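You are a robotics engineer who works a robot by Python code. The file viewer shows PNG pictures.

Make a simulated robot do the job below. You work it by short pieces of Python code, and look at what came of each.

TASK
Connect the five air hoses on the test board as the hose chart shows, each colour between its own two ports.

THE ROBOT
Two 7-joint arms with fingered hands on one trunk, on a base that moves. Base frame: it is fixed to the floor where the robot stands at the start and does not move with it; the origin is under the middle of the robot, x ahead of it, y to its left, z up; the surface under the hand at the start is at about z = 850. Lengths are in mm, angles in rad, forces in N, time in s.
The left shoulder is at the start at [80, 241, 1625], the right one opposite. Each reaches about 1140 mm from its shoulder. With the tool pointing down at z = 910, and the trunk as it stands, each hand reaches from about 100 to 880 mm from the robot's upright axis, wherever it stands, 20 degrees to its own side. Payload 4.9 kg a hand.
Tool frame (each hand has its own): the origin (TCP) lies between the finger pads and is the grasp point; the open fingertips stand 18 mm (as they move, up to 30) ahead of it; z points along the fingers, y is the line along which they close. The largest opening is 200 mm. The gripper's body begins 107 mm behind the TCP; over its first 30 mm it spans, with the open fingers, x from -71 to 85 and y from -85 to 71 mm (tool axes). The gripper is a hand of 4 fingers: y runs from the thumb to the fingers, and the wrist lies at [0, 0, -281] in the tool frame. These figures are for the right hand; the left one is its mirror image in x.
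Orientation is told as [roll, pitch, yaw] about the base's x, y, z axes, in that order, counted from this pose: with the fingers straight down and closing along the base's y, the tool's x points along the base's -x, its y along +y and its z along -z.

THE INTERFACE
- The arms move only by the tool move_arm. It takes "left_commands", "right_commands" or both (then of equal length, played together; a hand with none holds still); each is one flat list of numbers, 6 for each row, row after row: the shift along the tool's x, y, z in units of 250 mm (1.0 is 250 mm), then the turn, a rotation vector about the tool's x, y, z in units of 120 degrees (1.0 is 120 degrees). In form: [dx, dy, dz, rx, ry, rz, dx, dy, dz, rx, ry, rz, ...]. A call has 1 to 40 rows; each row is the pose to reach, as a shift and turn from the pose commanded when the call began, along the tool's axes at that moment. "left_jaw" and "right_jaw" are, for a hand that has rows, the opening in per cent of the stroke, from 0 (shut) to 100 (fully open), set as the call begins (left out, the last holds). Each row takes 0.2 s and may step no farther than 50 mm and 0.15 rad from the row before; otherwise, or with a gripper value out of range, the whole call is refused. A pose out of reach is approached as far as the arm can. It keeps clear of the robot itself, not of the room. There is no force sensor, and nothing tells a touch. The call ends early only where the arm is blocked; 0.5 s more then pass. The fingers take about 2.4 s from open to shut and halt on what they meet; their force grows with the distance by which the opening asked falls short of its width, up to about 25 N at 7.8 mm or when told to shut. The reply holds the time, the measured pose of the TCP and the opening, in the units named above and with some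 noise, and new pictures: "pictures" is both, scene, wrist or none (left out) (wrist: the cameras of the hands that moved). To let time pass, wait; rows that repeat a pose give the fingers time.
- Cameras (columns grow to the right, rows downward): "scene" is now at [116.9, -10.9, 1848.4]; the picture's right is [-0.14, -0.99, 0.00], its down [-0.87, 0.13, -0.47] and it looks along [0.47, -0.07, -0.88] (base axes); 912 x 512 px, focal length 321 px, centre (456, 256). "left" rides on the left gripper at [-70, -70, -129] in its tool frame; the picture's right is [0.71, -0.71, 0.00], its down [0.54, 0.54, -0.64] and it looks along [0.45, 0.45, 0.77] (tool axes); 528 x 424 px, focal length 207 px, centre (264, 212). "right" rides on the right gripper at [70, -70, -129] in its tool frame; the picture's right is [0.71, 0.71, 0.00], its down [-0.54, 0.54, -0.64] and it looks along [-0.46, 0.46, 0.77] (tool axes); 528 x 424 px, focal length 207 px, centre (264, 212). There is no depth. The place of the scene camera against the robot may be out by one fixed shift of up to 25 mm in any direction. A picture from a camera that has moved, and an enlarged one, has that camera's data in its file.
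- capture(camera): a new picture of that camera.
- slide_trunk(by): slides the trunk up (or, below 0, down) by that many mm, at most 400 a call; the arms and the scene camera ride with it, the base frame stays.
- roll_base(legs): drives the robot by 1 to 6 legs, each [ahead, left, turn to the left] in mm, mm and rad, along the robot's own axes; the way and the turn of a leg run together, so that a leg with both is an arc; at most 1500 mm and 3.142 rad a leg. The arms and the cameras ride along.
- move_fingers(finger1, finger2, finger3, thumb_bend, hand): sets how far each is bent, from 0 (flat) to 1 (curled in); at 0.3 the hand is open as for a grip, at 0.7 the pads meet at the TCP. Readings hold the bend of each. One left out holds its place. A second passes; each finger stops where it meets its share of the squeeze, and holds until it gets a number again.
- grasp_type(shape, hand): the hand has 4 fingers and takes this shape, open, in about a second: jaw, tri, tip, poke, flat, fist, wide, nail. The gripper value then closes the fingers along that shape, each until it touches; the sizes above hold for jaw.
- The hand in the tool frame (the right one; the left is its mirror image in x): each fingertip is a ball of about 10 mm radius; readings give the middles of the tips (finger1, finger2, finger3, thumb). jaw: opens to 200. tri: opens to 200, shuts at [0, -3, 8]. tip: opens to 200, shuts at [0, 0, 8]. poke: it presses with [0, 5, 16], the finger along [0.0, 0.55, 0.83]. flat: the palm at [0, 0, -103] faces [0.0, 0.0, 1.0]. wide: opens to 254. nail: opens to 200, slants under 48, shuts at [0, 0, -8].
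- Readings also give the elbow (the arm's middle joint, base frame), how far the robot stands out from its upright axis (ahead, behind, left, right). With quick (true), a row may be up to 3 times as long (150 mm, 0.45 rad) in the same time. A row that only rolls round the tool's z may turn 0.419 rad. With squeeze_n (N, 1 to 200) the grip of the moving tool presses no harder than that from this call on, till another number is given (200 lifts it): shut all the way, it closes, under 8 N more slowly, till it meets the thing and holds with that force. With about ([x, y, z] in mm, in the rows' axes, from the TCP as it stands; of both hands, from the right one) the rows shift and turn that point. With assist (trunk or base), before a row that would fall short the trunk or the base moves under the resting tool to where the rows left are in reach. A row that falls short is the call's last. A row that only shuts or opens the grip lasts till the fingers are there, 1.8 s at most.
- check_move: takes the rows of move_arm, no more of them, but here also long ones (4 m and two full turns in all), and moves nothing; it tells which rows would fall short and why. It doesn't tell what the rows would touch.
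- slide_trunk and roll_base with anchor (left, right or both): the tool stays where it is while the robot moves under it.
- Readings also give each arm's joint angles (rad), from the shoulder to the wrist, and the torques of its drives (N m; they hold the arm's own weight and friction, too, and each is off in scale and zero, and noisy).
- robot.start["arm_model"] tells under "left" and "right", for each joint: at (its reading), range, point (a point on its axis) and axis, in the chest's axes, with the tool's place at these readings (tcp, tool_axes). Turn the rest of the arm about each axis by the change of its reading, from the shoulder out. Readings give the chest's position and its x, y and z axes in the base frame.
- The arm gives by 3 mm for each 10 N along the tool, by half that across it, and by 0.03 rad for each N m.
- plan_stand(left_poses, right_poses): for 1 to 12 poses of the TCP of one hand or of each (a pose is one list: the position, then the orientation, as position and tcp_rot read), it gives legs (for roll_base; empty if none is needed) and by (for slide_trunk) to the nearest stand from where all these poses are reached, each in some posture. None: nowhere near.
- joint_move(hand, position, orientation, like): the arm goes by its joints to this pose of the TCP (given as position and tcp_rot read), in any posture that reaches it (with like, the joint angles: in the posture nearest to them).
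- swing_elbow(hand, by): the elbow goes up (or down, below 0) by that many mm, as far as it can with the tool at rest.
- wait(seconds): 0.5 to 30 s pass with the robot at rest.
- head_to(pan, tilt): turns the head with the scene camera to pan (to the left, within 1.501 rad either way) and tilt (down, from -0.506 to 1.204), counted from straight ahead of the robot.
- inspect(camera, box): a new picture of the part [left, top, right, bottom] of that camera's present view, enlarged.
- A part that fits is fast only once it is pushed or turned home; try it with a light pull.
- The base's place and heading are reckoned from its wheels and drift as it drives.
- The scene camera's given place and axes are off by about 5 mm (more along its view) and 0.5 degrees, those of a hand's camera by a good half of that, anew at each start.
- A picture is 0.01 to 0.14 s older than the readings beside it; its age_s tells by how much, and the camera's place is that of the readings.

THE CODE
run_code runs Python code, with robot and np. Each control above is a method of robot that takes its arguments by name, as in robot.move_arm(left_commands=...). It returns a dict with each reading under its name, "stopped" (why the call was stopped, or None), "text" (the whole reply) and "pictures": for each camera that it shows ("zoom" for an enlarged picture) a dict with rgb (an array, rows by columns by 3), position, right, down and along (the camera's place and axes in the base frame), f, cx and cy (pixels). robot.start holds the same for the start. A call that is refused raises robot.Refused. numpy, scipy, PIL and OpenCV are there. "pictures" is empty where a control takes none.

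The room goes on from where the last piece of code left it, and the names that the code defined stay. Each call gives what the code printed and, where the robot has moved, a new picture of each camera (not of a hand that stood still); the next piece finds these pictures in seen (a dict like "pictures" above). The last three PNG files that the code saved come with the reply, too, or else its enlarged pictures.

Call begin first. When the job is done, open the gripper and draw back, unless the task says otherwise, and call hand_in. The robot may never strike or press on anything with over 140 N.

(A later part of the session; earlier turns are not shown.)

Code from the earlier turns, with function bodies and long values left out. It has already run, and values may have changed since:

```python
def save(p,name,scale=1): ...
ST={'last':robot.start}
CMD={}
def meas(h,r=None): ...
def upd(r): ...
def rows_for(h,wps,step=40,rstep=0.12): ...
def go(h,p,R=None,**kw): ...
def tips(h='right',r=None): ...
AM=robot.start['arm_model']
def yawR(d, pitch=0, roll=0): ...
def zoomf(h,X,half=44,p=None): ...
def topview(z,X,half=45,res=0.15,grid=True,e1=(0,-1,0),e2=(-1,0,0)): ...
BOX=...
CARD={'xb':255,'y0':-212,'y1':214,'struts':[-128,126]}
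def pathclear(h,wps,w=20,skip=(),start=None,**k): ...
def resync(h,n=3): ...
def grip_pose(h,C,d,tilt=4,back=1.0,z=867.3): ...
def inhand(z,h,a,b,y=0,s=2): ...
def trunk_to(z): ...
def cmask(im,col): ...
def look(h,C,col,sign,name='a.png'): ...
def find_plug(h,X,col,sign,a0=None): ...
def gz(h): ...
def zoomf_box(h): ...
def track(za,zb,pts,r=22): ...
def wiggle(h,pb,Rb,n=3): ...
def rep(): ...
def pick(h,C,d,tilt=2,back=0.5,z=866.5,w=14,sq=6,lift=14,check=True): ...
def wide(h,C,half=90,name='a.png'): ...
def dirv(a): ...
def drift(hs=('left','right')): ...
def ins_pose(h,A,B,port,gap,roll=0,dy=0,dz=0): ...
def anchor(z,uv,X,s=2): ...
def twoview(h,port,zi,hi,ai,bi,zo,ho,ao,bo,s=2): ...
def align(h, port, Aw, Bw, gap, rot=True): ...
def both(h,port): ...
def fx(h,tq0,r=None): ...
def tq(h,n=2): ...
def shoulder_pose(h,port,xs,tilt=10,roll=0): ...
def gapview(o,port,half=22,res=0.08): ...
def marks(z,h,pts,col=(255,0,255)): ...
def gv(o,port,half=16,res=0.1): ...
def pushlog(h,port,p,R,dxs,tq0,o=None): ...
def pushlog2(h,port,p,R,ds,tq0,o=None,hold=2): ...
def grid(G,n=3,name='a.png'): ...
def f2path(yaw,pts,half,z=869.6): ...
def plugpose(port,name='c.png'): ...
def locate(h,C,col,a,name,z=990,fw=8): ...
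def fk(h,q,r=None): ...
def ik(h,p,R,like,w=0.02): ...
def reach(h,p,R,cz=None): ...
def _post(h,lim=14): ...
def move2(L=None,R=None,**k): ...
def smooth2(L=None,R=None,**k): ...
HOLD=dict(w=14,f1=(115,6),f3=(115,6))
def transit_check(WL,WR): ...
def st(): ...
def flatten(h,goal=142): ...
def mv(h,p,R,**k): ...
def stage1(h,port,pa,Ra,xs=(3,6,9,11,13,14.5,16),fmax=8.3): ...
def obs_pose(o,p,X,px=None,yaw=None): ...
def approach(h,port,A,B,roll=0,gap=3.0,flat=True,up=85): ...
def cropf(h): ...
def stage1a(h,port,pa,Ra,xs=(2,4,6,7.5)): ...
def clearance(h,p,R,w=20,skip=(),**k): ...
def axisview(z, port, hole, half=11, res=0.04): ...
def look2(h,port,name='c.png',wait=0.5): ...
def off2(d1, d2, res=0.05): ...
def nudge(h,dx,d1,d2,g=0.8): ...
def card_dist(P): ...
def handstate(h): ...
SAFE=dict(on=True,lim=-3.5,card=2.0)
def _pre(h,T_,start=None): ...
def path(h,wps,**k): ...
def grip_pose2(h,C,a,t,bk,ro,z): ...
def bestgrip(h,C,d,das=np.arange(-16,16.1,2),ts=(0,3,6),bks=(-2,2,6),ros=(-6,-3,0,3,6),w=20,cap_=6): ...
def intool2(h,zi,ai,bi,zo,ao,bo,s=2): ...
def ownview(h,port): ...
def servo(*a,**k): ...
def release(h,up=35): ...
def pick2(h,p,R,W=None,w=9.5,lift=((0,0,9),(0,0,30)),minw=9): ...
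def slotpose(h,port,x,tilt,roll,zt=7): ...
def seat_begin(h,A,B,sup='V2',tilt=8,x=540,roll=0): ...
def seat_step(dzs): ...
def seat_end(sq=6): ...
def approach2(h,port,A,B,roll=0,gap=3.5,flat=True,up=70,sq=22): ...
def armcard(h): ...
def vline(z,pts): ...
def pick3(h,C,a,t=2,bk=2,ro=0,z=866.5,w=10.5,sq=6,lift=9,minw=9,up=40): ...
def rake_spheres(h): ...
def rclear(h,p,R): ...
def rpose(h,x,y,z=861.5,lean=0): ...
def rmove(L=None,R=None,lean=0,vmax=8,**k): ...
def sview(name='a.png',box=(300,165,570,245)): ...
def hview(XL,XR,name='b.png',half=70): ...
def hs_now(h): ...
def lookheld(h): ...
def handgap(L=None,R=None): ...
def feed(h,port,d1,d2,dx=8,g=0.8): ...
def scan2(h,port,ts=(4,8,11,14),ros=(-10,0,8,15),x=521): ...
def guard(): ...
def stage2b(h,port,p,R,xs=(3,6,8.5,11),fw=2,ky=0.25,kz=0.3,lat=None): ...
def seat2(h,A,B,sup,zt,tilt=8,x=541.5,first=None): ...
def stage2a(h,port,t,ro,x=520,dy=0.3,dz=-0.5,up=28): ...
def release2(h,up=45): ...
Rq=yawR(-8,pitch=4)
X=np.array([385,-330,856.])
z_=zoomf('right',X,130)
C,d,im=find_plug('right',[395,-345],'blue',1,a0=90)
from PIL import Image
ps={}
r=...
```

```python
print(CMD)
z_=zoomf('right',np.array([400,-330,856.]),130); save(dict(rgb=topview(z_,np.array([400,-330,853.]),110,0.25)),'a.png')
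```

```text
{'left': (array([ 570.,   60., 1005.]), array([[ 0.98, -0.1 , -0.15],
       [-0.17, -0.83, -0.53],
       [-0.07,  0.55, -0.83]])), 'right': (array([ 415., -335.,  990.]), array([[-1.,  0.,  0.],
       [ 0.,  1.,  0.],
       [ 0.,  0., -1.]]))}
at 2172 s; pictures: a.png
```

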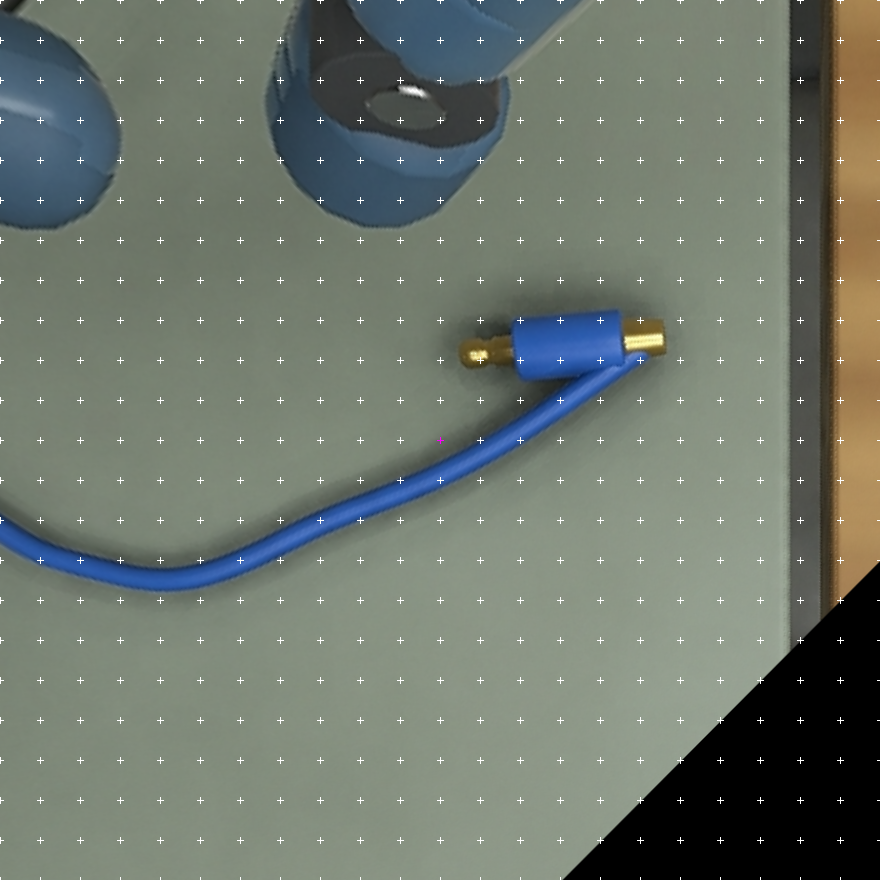

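```python
h='right'; Rq=yawR(0)
print(pathclear(h,[(np.array([407,-314,868.7]),Rq),(np.array([385,-335,868.7]),Rq),(np.array([355,-345,868.7]),Rq)],0,skip=('table',)))
mv(h,[407,-314,900],Rq,right_jaw=0,squeeze_n=5,hold=2,verbose=False); tips(h)
mv(h,[407,-314,882],Rq,hold=2,verbose=False); resync(h,3); tq0=tq(h,1)
mv(h,[407,-314,868.7],Rq,step=3,hold=2); print(np.round(fx(h,tq0),1))
mv(h,[390,-335,868.7],Rq,step=4,hold=1); print(np.round(fx(h,tq0),1))
mv(h,[370,-345,868.7],Rq,step=4,hold=1); print(np.round(fx(h,tq0),1))
z_=zoomf('right',np.array([400,-350,856.]),130); save(dict(rgb=topview(z_,np.array([400,-350,853.]),80,0.2)),'a.png')
```

```text
[(18.5, 'plate', 'f3'), (22.1, 'cylI', 'f3'), (27.2, 'plugIN', 'f3'), (28.1, 'hexIN', 'f3')]
tip 0.0 [0.16, 0.71, 0.22, 0.7] [[128.4, -0.3, 1.0], [0.5, 6.7, 7.3], [-121.6, -0.1, 2.8], [-0.2, -8.5, 7.8]]
right at [ 406.4 -313.8  869.1] err [-0.6  0.2  0.4] rerr [ 0. -0. -3.] elbow [281.1, -576.3, 1453.4] q [ 0.98  0.88 -2.49  1.5   0.67 -0.85 -0.34]
[-0.4 -0.8  2.2]
right at [ 391.1 -334.7  869.3] err [1.1 0.3 0.6] rerr [-2.  0. -3.] elbow [253.5, -592.1, 1448.7] q [ 1.08  0.88 -2.52  1.52  0.63 -0.86 -0.39]
[-0.6  0.1  0.8]
right at [ 369.9 -343.9  869.8] err [-0.1  1.1  1.1] rerr [-0. -0. -3.] elbow [242.2, -602.1, 1452.8] q [ 1.13  0.89 -2.56  1.55  0.6  -0.85 -0.37]
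[-1.1 -0.2 -2.5]
at 2183 s; pictures: scene, right, a.png
```

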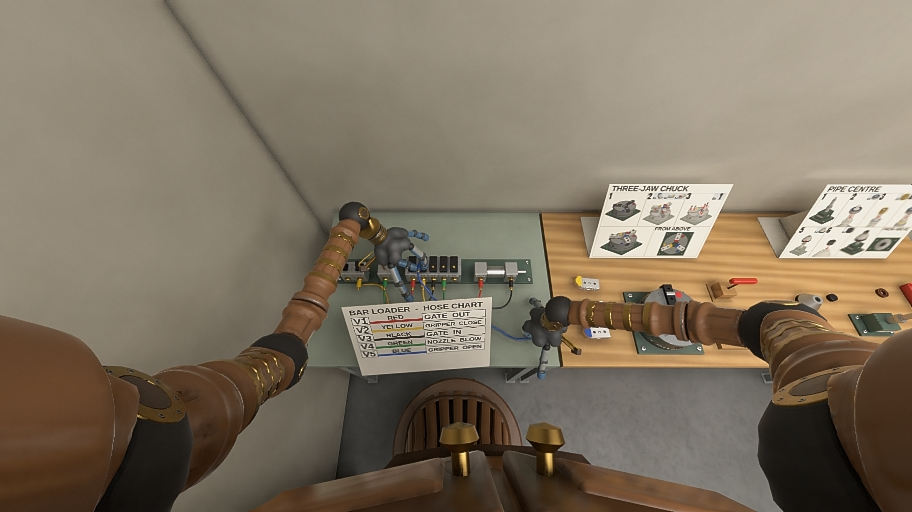

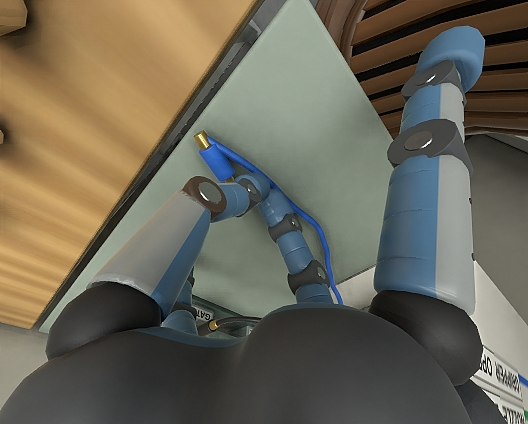

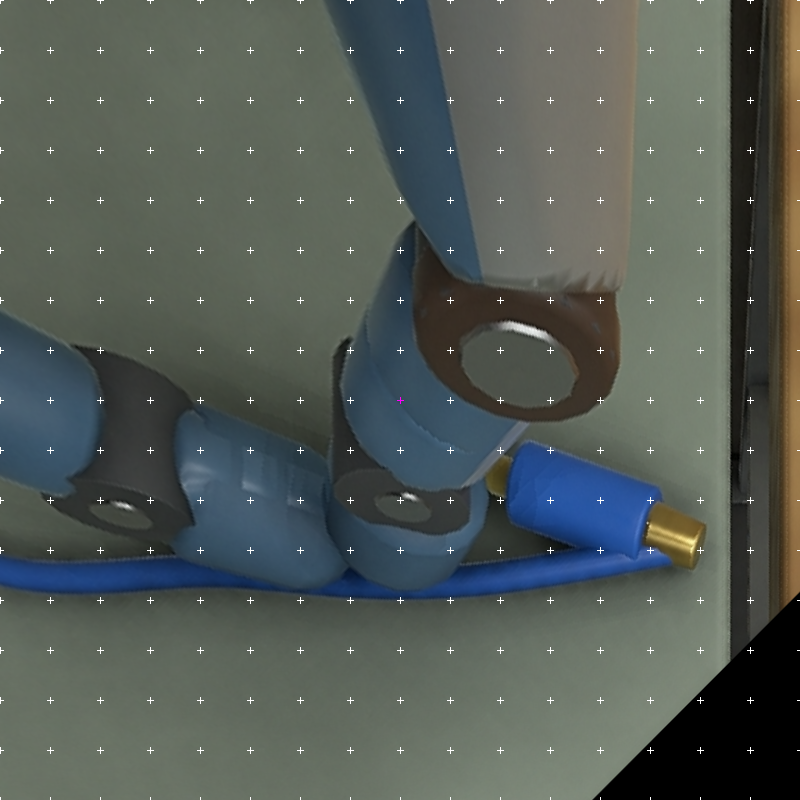

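```python
mv(h,[370,-342,885],Rq,step=5,verbose=False)
mv(h,[385,-350,975],Rq,right_jaw=10.5,hold=2,verbose=False)
for yw in (45,72,90):
    p,R=grip_pose2(h,[381,-386,857.5],yw,2,2,0,866.5)
    rows,end=rows_for(h,[(p+[0,0,100],R),(p,R)],200,1.0)
    r=robot.check_move(right_commands=[float(x) for r_ in rows for x in r_]); print(yw,r['text'][:400], clearance(h,p,R,21,skip=('table',))[:3])
z_=zoomf('right',np.array([380,-420,856.]),190); save(dict(rgb=topview(z_,np.array([400,-420,853.]),170,0.35)),'a.png')
```

```text
45 every row is in reach
right fingertips at the last pose, as now bent (base frame): [[277.0, -491.0, 875.0], [365.0, -373.0, 860.0], [482.0, -284.0, 887.0], [393.0, -401.0, 860.0]] [(34.4, 'plugIN', 'f3'), (57.9, 'chuckjaws', 'th'), (70.4, 'hexIN', 'f3')]
72 every row is in reach
right fingertips at the last pose, as now bent (base frame): [[335.0, -526.0, 875.0], [361.0, -382.0, 860.0], [424.0, -250.0, 887.0], [399.0, -394.0, 860.0]] [(30.0, 'chuckjaws', 'f1'), (90.0, 'plugIN', 'f3'), (121.3, 'plugOUT', 'f3')]
90 every row is in reach
right fingertips at the last pose, as now bent (base frame): [[381.0, -533.0, 875.0], [361.0, -388.0, 860.0], [380.0, -243.0, 887.0], [401.0, -388.0, 860.0]] [(-11.1, 'chuckjaws', 'f1'), (91.5, 'card', 'f3'), (127.2, 'plate', 'th')]
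at 2185 s; pictures: scene, right, a.png
```

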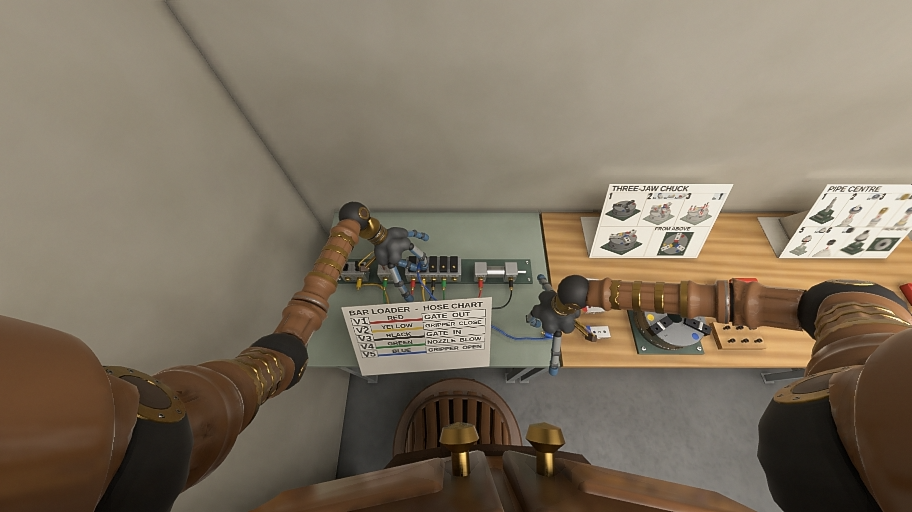

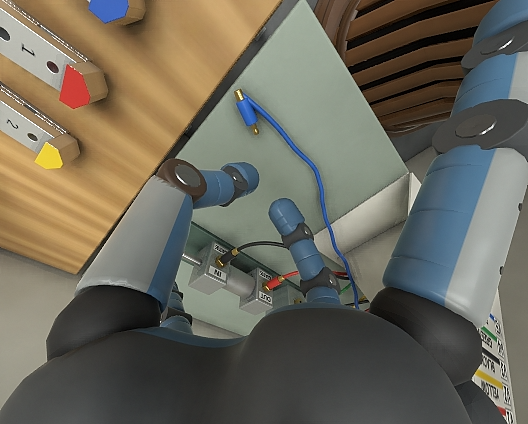

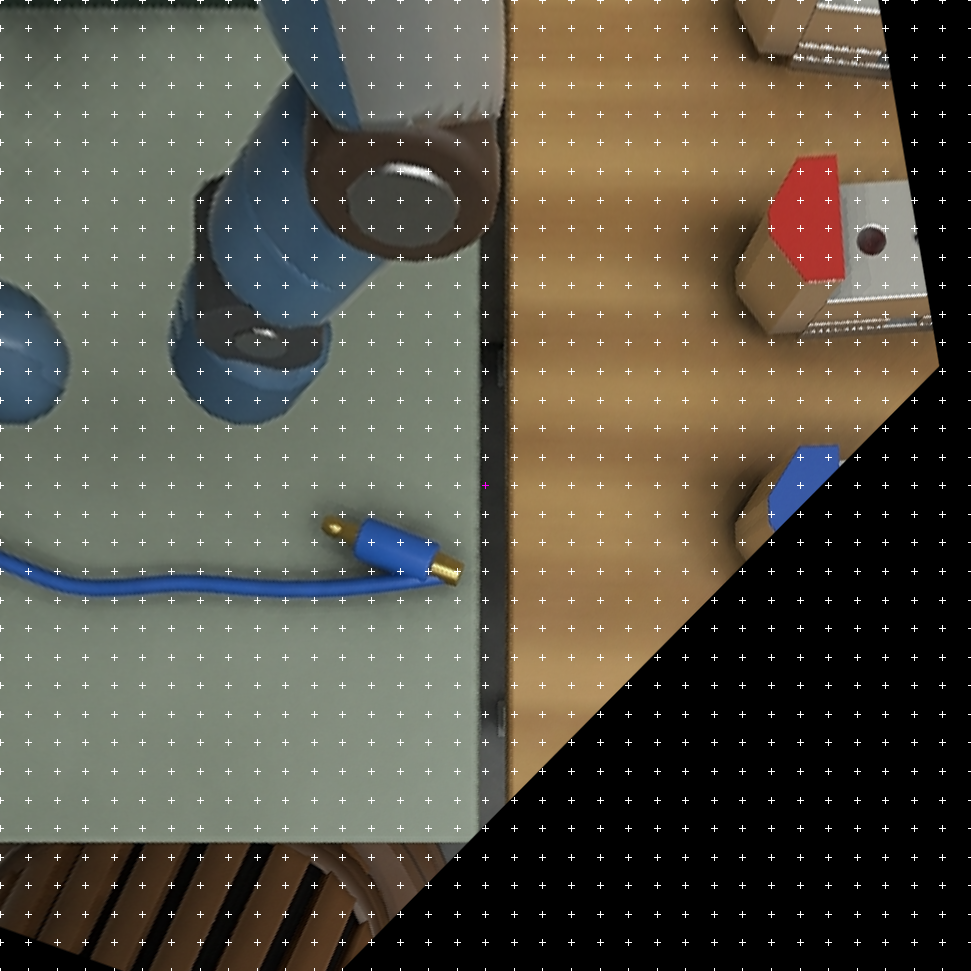

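```python
BOX['chuckjaws']=(365,620,-640,-505,850,885)
C,d,im=find_plug(h,[379,-388],'blue',1,a0=69)
a=float(np.degrees(np.arctan2(d[1],d[0])))
p,R=grip_pose2(h,C,a,0,0,0,868.7)
p1=p+42*d
print(p,p1,pathclear(h,[(p,R)],21,skip=('table',),start=(p1,R)))
mv(h,p1+[0,0,100],R,right_jaw=4,hold=1)
mv(h,p1+[0,0,18],R,hold=2,verbose=False); resync(h,3); tips(h)
z_=zoomf('right',np.array([380,-370,856.]),130); save(dict(rgb=topview(z_,np.array([380,-370,853.]),70,0.2)),'a.png'); save(im if isinstance(im,dict) else dict(rgb=im),'b.png')
```

```text
right blue centre [ 376.12 -388.88  857.5 ] dir 67.5 score 0.84
[ 376.12 -388.88  868.7 ] [ 392.2  -350.07  868.7 ] [(23.4, 'chuckjaws', 'f1'), (76.2, 'plugIN', 'f3'), (82.5, 'plugOUT', 'f3'), (107.3, 'card', 'palm')]
right at [ 390.7 -349.6  972.3] err [-1.5   0.47  3.6 ] rerr [3. 2. 4.] elbow [277.0, -644.7, 1518.9] q [ 1.09  1.09 -2.53  1.82  0.68 -0.94 -1.46]
tip 7.5 [0.0, 0.68, 0.0, 0.68] [[145.9, 0.3, -12.5], [0.5, 14.2, 8.7], [-145.6, -0.4, -11.8], [-0.1, -13.9, 8.1]]
at 2191 s; pictures: scene, right, a.png, b.png
```

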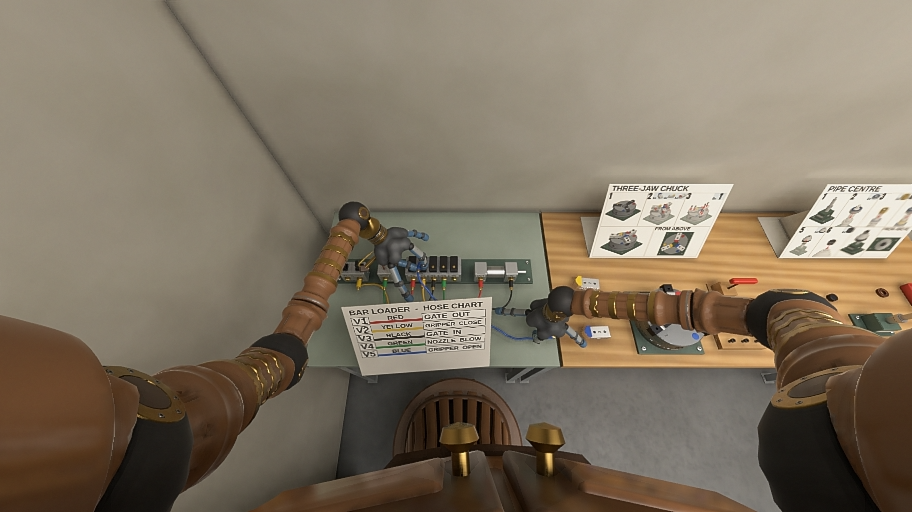

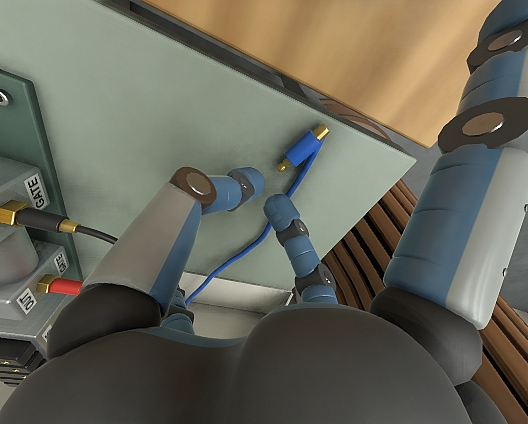

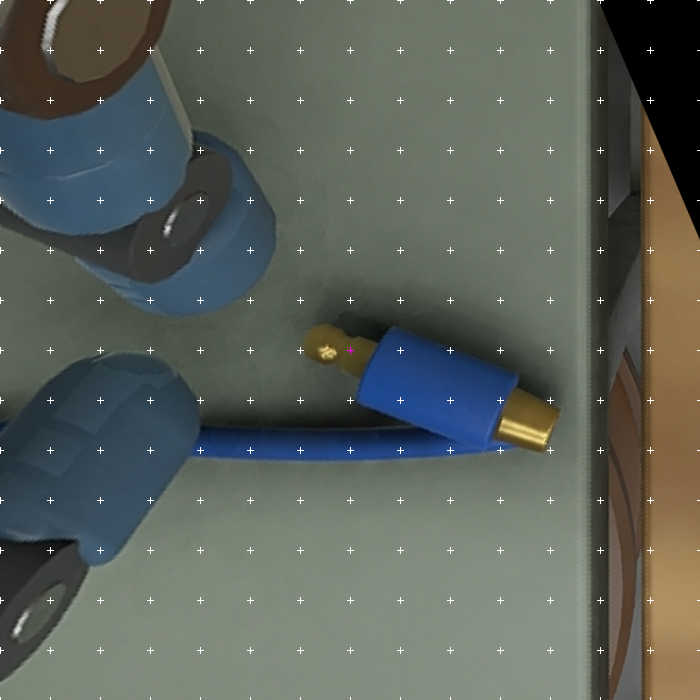

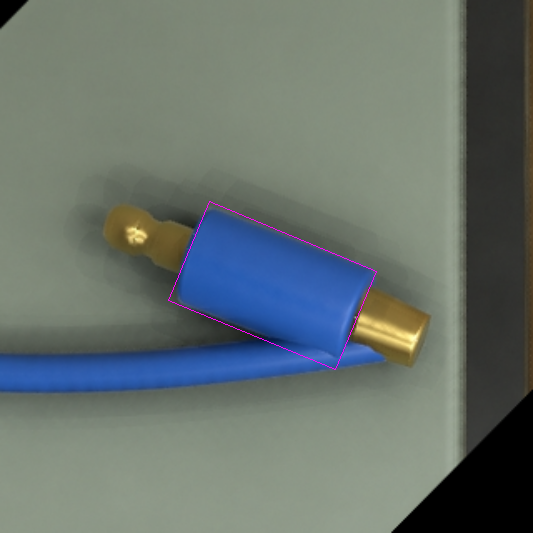

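```python
tq0=tq(h,1)
mv(h,p1,R,step=3,hold=1); print(np.round(fx(h,tq0),1))
mv(h,p1-8*d,R,step=3,right_jaw=10.5,hold=2); tips(h)
mv(h,p1-22*d,R,step=2,hold=1); print(np.round(fx(h,tq0),1))
z1=zoomf('right',p,60); 
mv(h,p1-32*d,R,step=2,hold=1); print(np.round(fx(h,tq0),1))
z2=zoomf('right',p,60)
X=np.array([376,-380,856.]); save(dict(rgb=np.hstack([topview(z1,X,50,0.18),topview(z2,X,50,0.18)])),'a.png')
```

```text
right at [ 393.3 -351.9  869.2] err [ 1.1  -1.83  0.5 ] rerr [0. 1. 3.] elbow [257.7, -598.8, 1453.6] q [ 1.08  0.9  -2.53  1.51  0.66 -0.83 -1.58]
[ 0.8  0.1 -4.1]
right at [ 389.9 -359.5  869.2] err [ 0.76 -2.04  0.5 ] rerr [3. 2. 3.] elbow [241.3, -600.8, 1449.4] q [ 1.13  0.89 -2.52  1.51  0.65 -0.84 -1.63]
tip 22.1 [0.0, 0.67, 0.0, 0.65] [[145.1, -0.7, -11.5], [-0.4, 17.9, 7.2], [-142.2, 0.2, -8.8], [-0.6, -19.0, 6.7]]
right at [ 385.5 -372.6  869.6] err [ 1.72 -2.2   0.9 ] rerr [2. 0. 3.] elbow [237.3, -614.6, 1458.6] q [ 1.15  0.91 -2.54  1.52  0.65 -0.82 -1.63]
[ 0.5 -0.6  0.7]
right at [ 379.7 -380.7  869.7] err [-0.25 -1.06  1.  ] rerr [2. 0. 3.] elbow [212.6, -616.2, 1450.3] q [ 1.22  0.89 -2.53  1.52  0.63 -0.84 -1.7 ]
[ 0.  -0.9 -1.9]
at 2198 s; pictures: scene, right, a.png
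```

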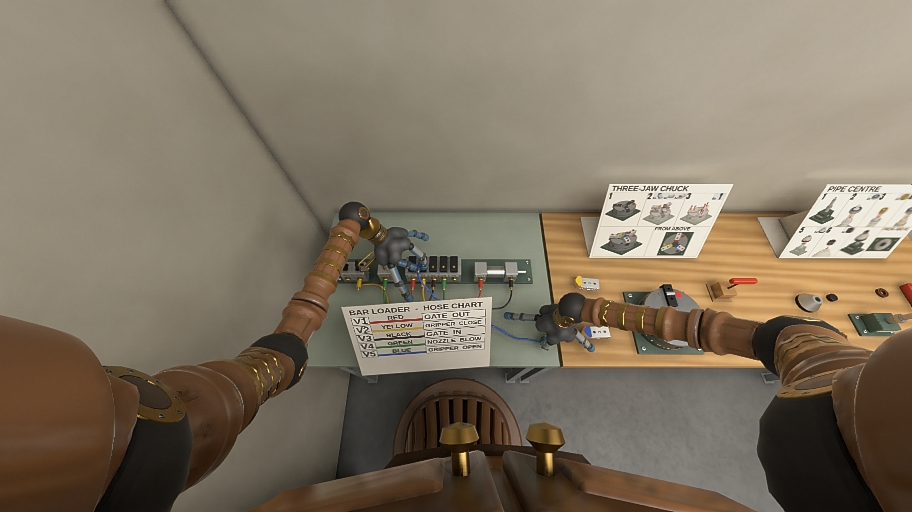

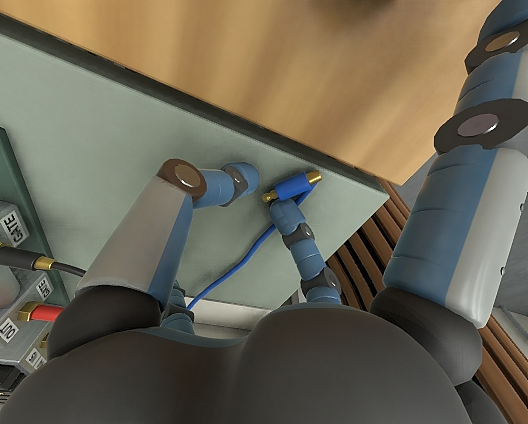

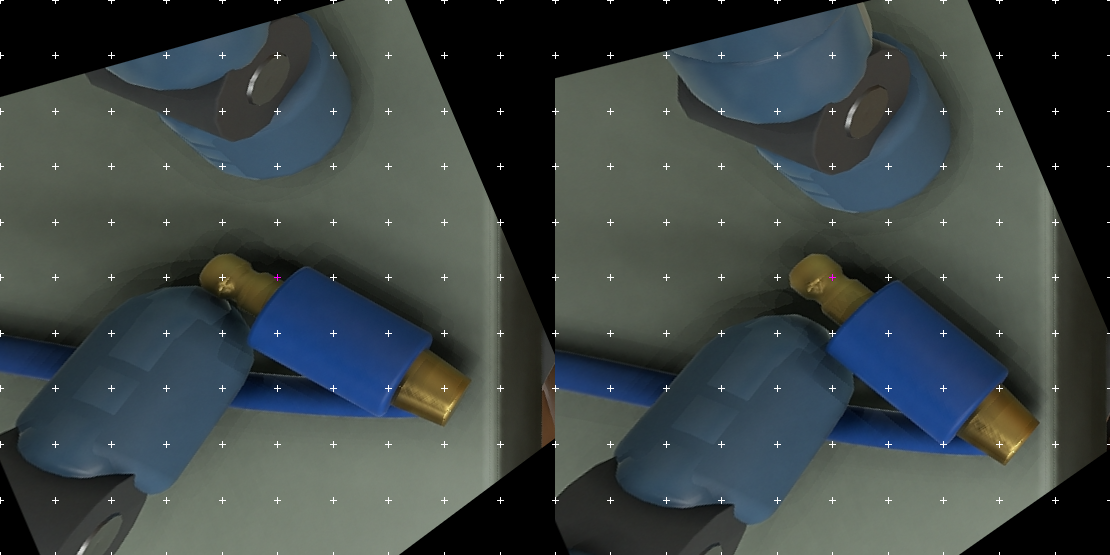

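```python
def f2pose(xy,yw,z=868.7):
    R=yawR(yw); p=np.array([xy[0],xy[1],z])-R@np.array([0,19.0,0]); return p,R
pm,Rm=meas(h); print('f2',pm+Rm@np.array(ST['last']['right_fingertips'][1]))
zs=[]
for xy,yw in (((352,-372),52),((342,-374),42)):
    p_,R_=f2pose(xy,yw); mv(h,p_,R_,step=2.5,rstep=0.05,hold=1); zs.append(zoomf('right',p_,60))
X=np.array([355,-385,856.]); save(dict(rgb=np.hstack([topview(z_,X,50,0.18) for z_ in zs])),'a.png')
```

```text
f2 [ 360.96 -372.88  862.02]
right at [ 367.6 -385.6  869.4] err [ 0.63 -1.9   0.7 ] rerr [ 4. -5.  2.] elbow [172.7, -615.6, 1436.6] q [ 1.34  0.85 -2.52  1.54  0.58 -0.88 -1.51]
right at [ 356.  -390.2  870. ] err [ 1.29 -2.08  1.3 ] rerr [-4. -5. -3.] elbow [143.7, -617.4, 1429.0] q [ 1.43  0.82 -2.53  1.56  0.54 -0.92 -1.39]
at 2202 s; pictures: scene, right, a.png
```

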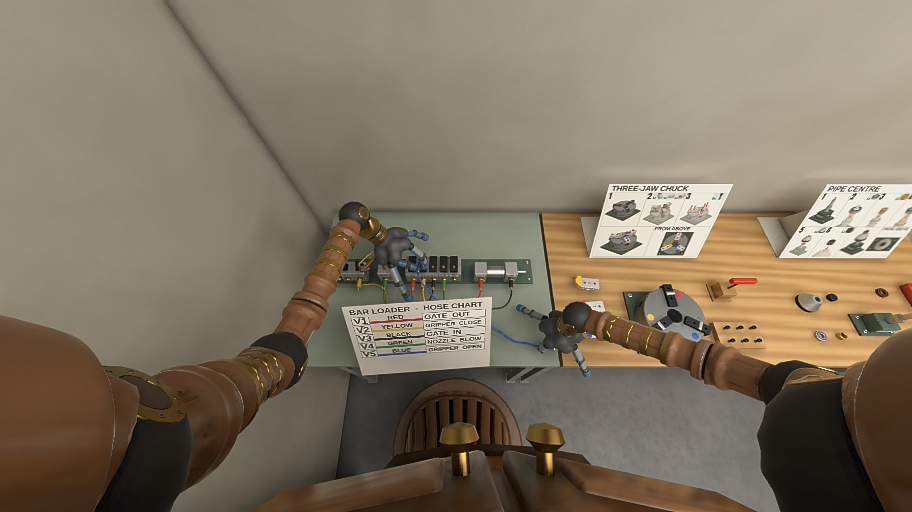

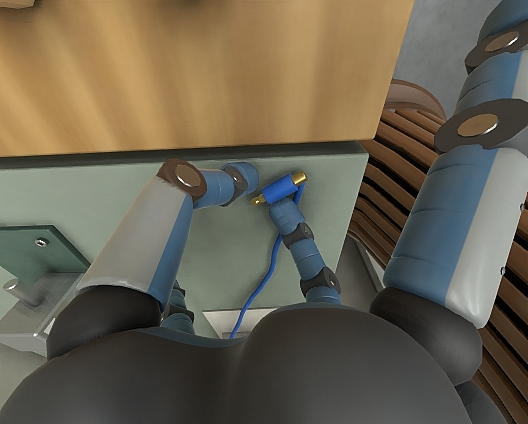

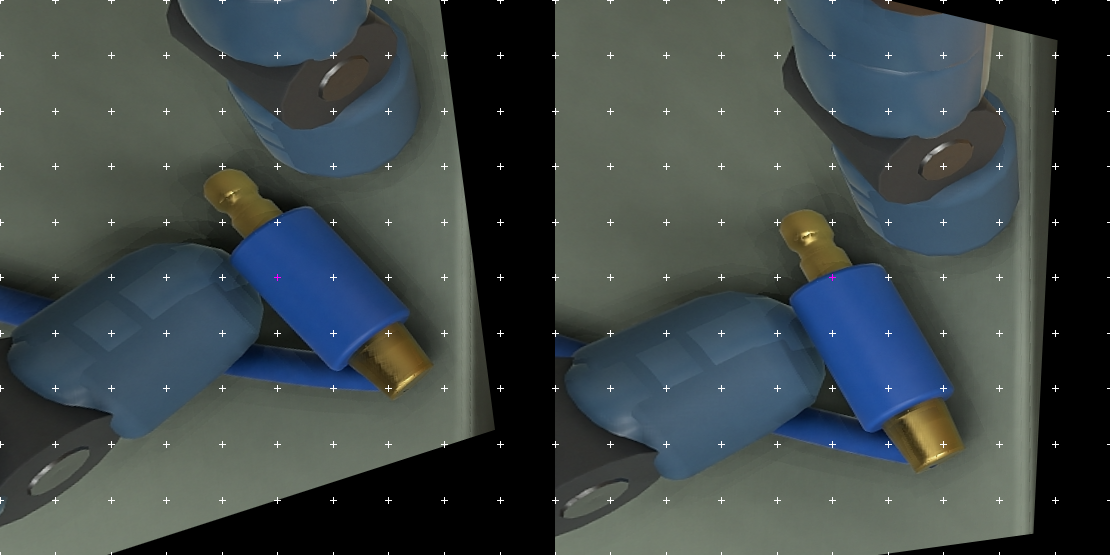

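```python
zs=[]
for xy,yw in (((333,-374),20),):
    p_,R_=f2pose(xy,yw); mv(h,p_,R_,step=2.5,rstep=0.05,hold=1); zs.append(zoomf('right',p_,60))
X=np.array([335,-390,856.]); save(dict(rgb=np.hstack([topview(z_,X,50,0.15) for z_ in zs])),'a.png')
pm,Rm=meas(h); print('f2',pm+Rm@np.array(ST['last']['right_fingertips'][1]),'th',pm+Rm@np.array(ST['last']['right_fingertips'][3]))
```

```text
right at [ 339.  -394.   869.6] err [-0.5  -2.15  0.9 ] rerr [ 5. -1. -2.] elbow [88.6, -604.3, 1410.6] q [ 1.61  0.76 -2.53  1.58  0.5  -0.98 -1.14]
f2 [ 332.12 -374.02  862.19] th [ 346.14 -413.08  862.22]
at 2204 s; pictures: scene, right, a.png
```

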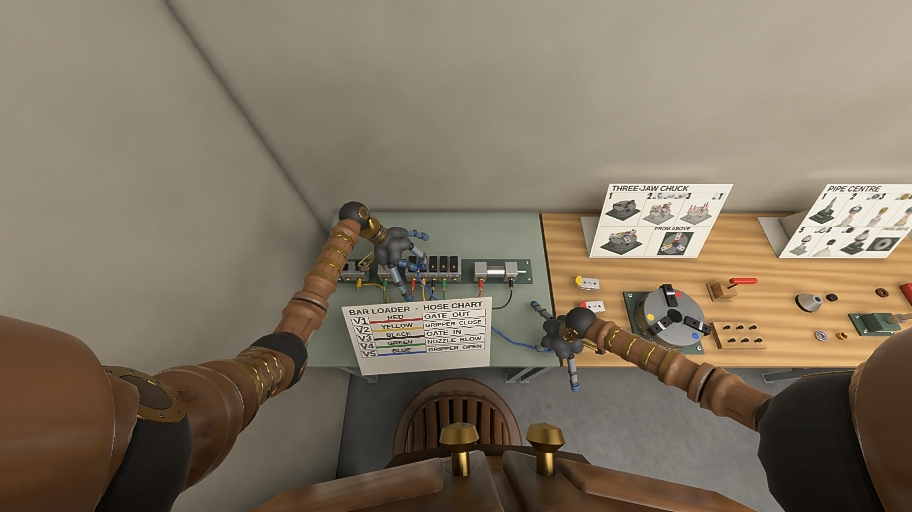

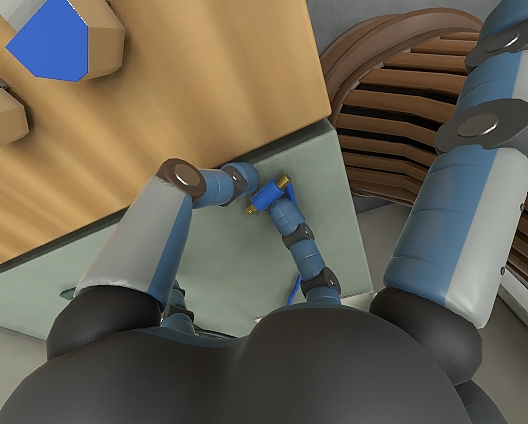

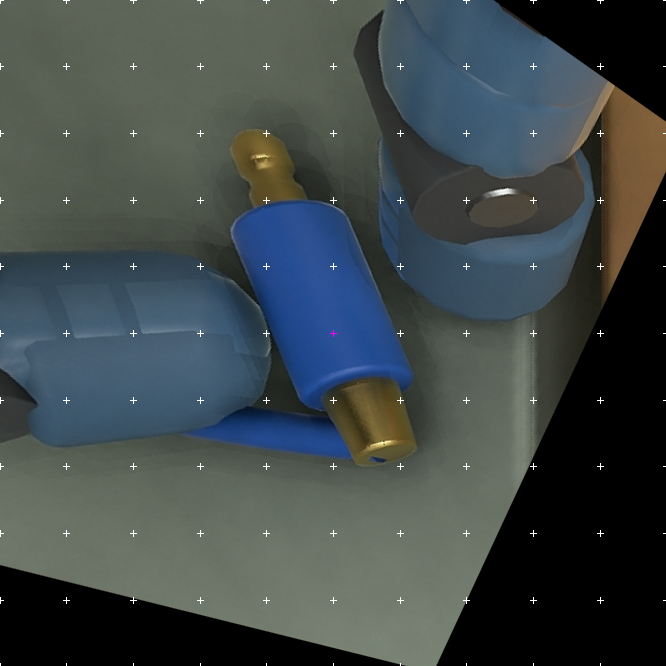

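```python
resync(h,3)
Cc=np.array([341,-389.5,857.5]); p,R=grip_pose2(h,Cc,20,2,1.5,0,866.5); print(p,CMD[h][0])
tq0=tq(h,1)
mv(h,p,R,step=1.5,rstep=0.02,hold=2); print(np.round(fx(h,tq0),1))
za=gz(h)
go(h,p,R,jaw=0,hold=7,squeeze_n=6,verbose=False); tips(h)
wd=ST['last'][h+'_gripper_width']
zb=gz(h)
if 9<wd<15.5:
    mv(h,p+[0,0,9],R,step=3,hold=1,verbose=False); tips(h)
zc=gz(h)
save(dict(rgb=np.hstack([za['rgb'],zb['rgb']])),'a.png'); save(zc,'b.png')
```

```text
[ 339.33 -390.11  866.5 ] [ 339.72 -393.69  870.34]
right at [ 339.3 -389.9  869.5] err [-0.03  0.21  3.  ] rerr [-18.  -2.  -2.] elbow [86.8, -604.2, 1413.0] q [ 1.63  0.76 -2.56  1.59  0.44 -0.96 -1.11]
[ 2.9  3.7 -9.5]
tip 10.8 [0.25, 0.69, 0.18, 0.68] [[116.8, -0.1, 5.8], [1.1, 14.1, 8.3], [-124.2, -0.2, 3.3], [-0.3, -15.4, 8.0]]
tip 10.0 [0.26, 0.68, 0.19, 0.68] [[114.8, -0.8, 5.9], [-0.1, 14.0, 7.5], [-124.2, -0.2, 3.3], [-0.3, -15.4, 8.0]]
at 2212 s; pictures: scene, right, a.png, b.png
```

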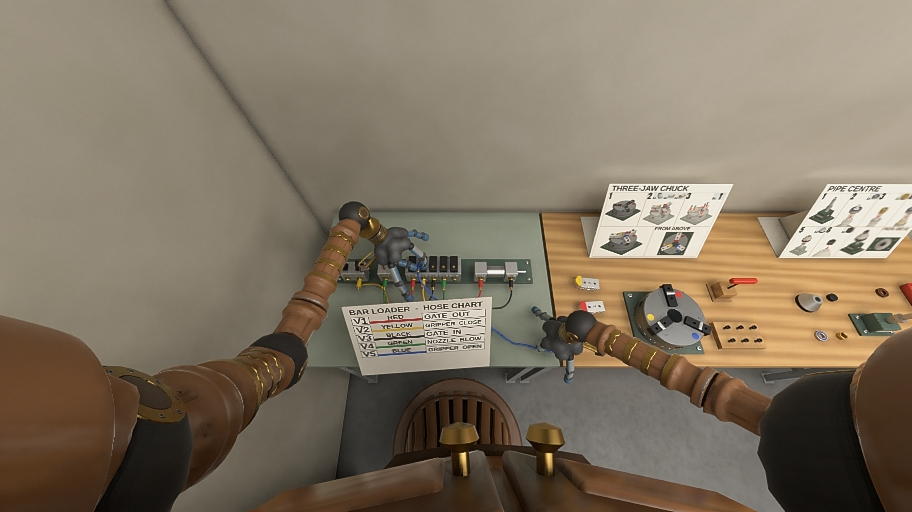

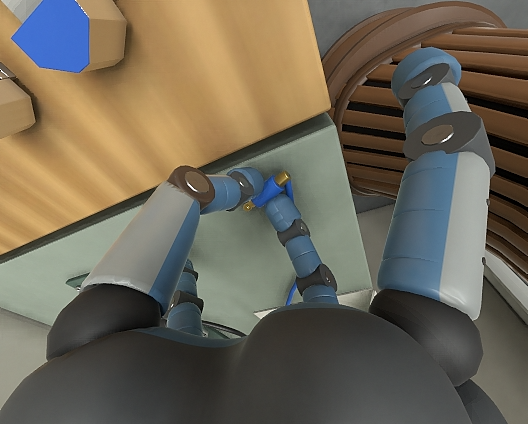

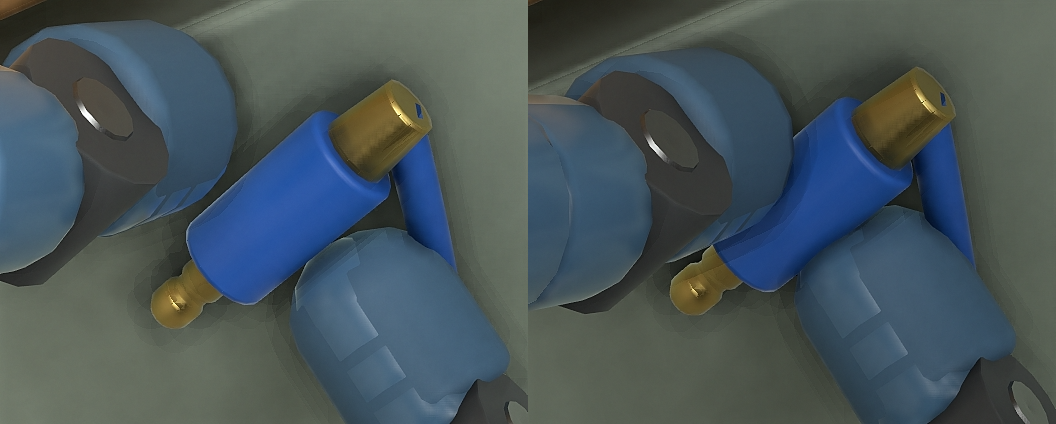

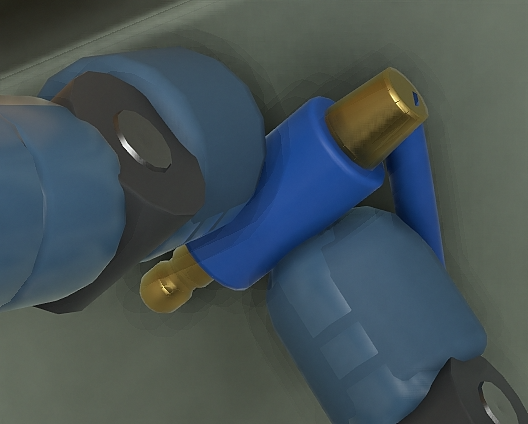

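```python
zi=gz(h); save(zi,'a.png',2)
```

```text
at 2212 s; pictures: a.png
```

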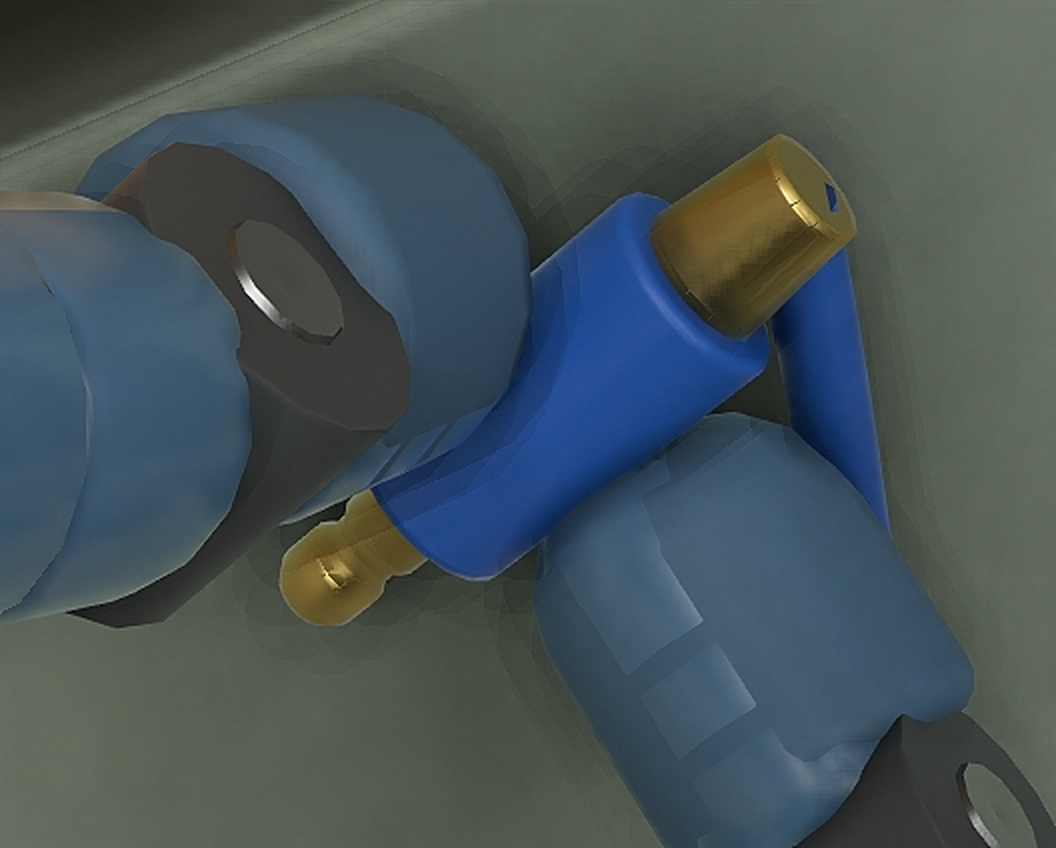

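```python
A,B=inhand(zi,h,(333,573),(705,272))
R_=yawR(0)
print(pathclear(h,[(np.array([360,-370,935.]),R_),(np.array([520,-260,985.]),R_),(np.array([541,-160,960.]),yawR(0,pitch=-8))],**HOLD))
smooth2(R=([360,-370,935.],R_),vmax=12,wmax=0.06); tips(h)
smooth2(R=([520,-260,985.],yawR(0,pitch=-4)),vmax=16,wmax=0.06); tips(h)
zi,zo=lookheld(h)
```

```text
right A [-20.48   0.    12.06] B [16.56  0.   11.77] len 37.1 nipple-up deg -0.5
[(7.0, 'table', 'f2'), (24.9, 'cylI', 'f3'), (27.8, 'card', 'palm'), (30.1, 'cylO', 'f2')]
tip 9.8 [0.26, 0.68, 0.19, 0.68] [[114.8, -0.8, 5.9], [-0.1, 14.0, 7.5], [-124.2, -0.2, 3.3], [-0.3, -15.4, 8.0]]
tip 9.5 [0.26, 0.68, 0.19, 0.68] [[114.8, -0.8, 5.9], [1.4, 14.2, 7.8], [-124.2, -0.2, 3.3], [-0.3, -15.4, 8.0]]
at 2219 s; pictures: scene, right, a.png, b.png
```

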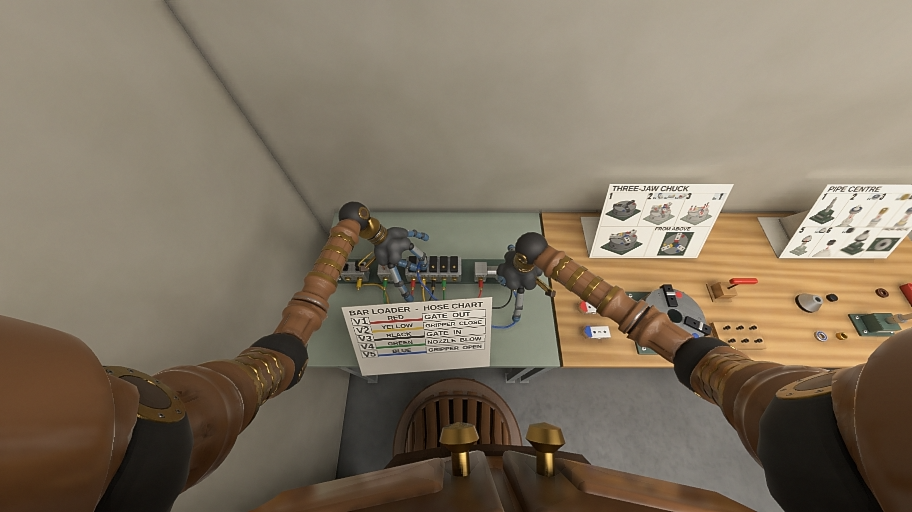

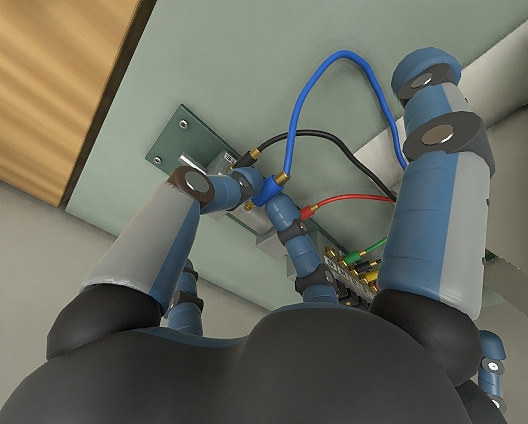

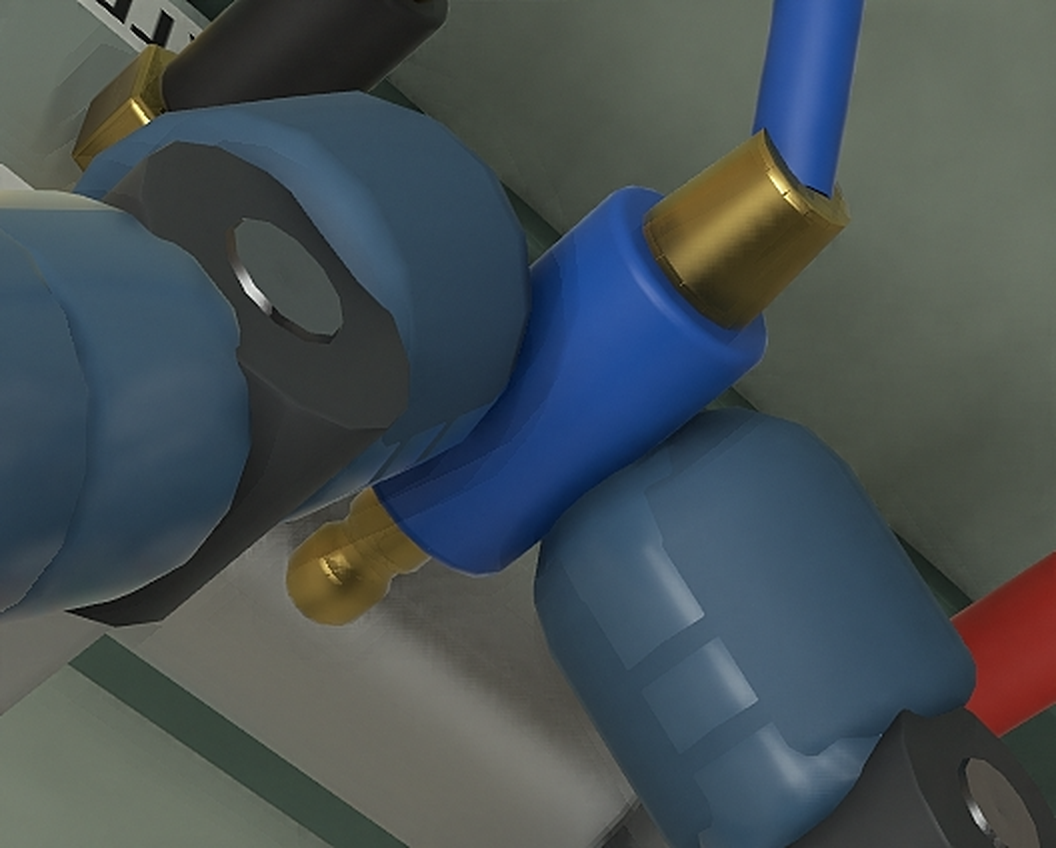

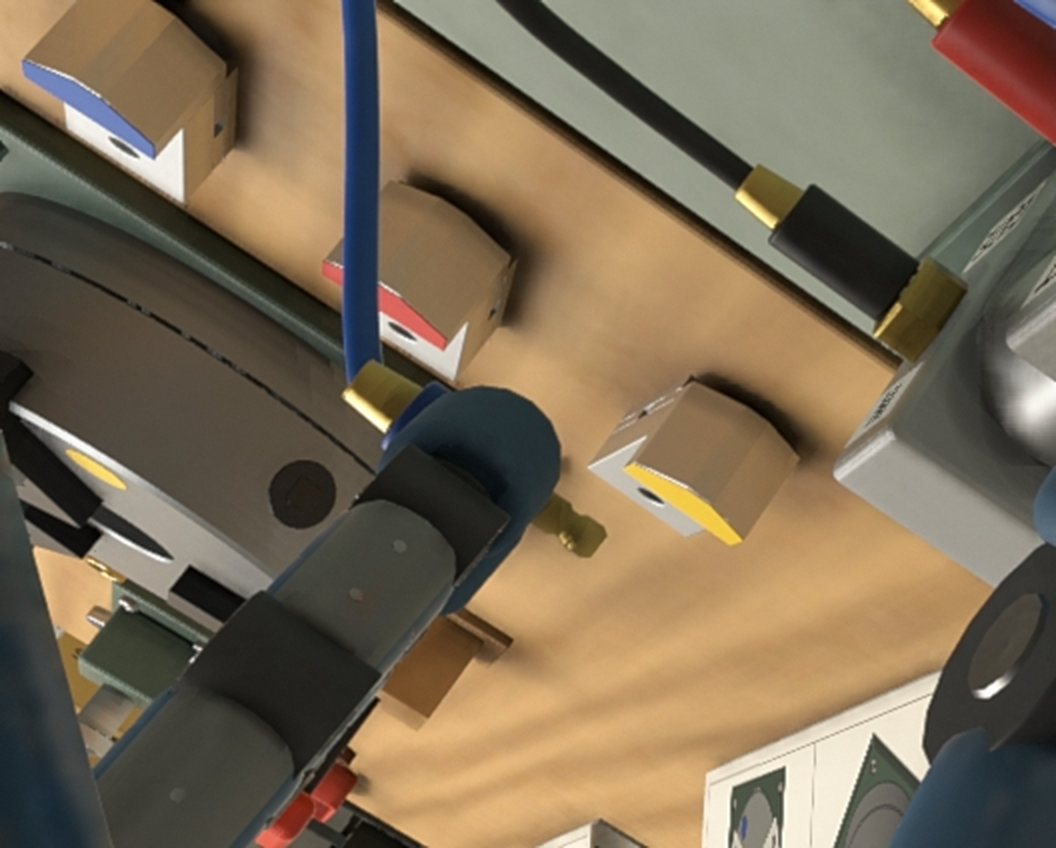

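```python
A,B=inhand(zi,h,(338,573),(700,265))
smooth2(R=([538,-267,950.],yawR(0,pitch=-8)),vmax=14,wmax=0.06)
seat_begin(h,A,B,'IN',tilt=8,x=542)
seat_step([-1,-3,-4.5,-6])
```

```text
right A [-19.89   0.    11.54] B [16.2   0.   13.08] len 36.1 nipple-up deg 2.4
mid [ 0.    0.   12.38] x 542
right at [ 539.  -266.4  926.2] err [-1.28  0.69  0.94] rerr [1. 6. 1.] elbow [196.1, -500.4, 1365.7] q [ 1.18  0.53 -2.    1.46  0.41 -1.16 -0.83]
-1 [-1.68  0.09 -0.26] [ 0.1  0.1 -0.5]
tip 8.4 [0.13, 0.68, 0.1, 0.68] [[134.4, -0.5, -4.7], [0.6, 14.3, 7.7], [-136.2, 0.4, -4.1], [-0.6, -15.3, 9.3]]
-3 [-0.98  1.09 -2.36] [-0.3 -0.1 -4.4]
tip 8.5 [0.12, 0.68, 0.12, 0.68] [[135.4, 0.4, -4.5], [-0.1, 14.4, 7.8], [-133.3, 0.8, -2.6], [-0.6, -15.3, 9.3]]
-4.5 [ 0.62  0.59 -1.86] [-0.2 -0.1 -3.7]
tip 8.8 [0.12, 0.68, 0.12, 0.68] [[135.4, 0.4, -4.5], [-0.1, 14.4, 7.8], [-133.3, 0.8, -2.6], [-0.6, -15.3, 9.3]]
-6 [ 0.42  0.79 -2.36] [ 0.3  0.  -5.8]
tip 8.9 [0.11, 0.68, 0.11, 0.68] [[137.3, -0.3, -4.4], [-0.1, 14.4, 8.4], [-135.5, 0.5, -3.3], [0.2, -13.8, 7.8]]
at 2228 s; pictures: scene, right, a.png
```

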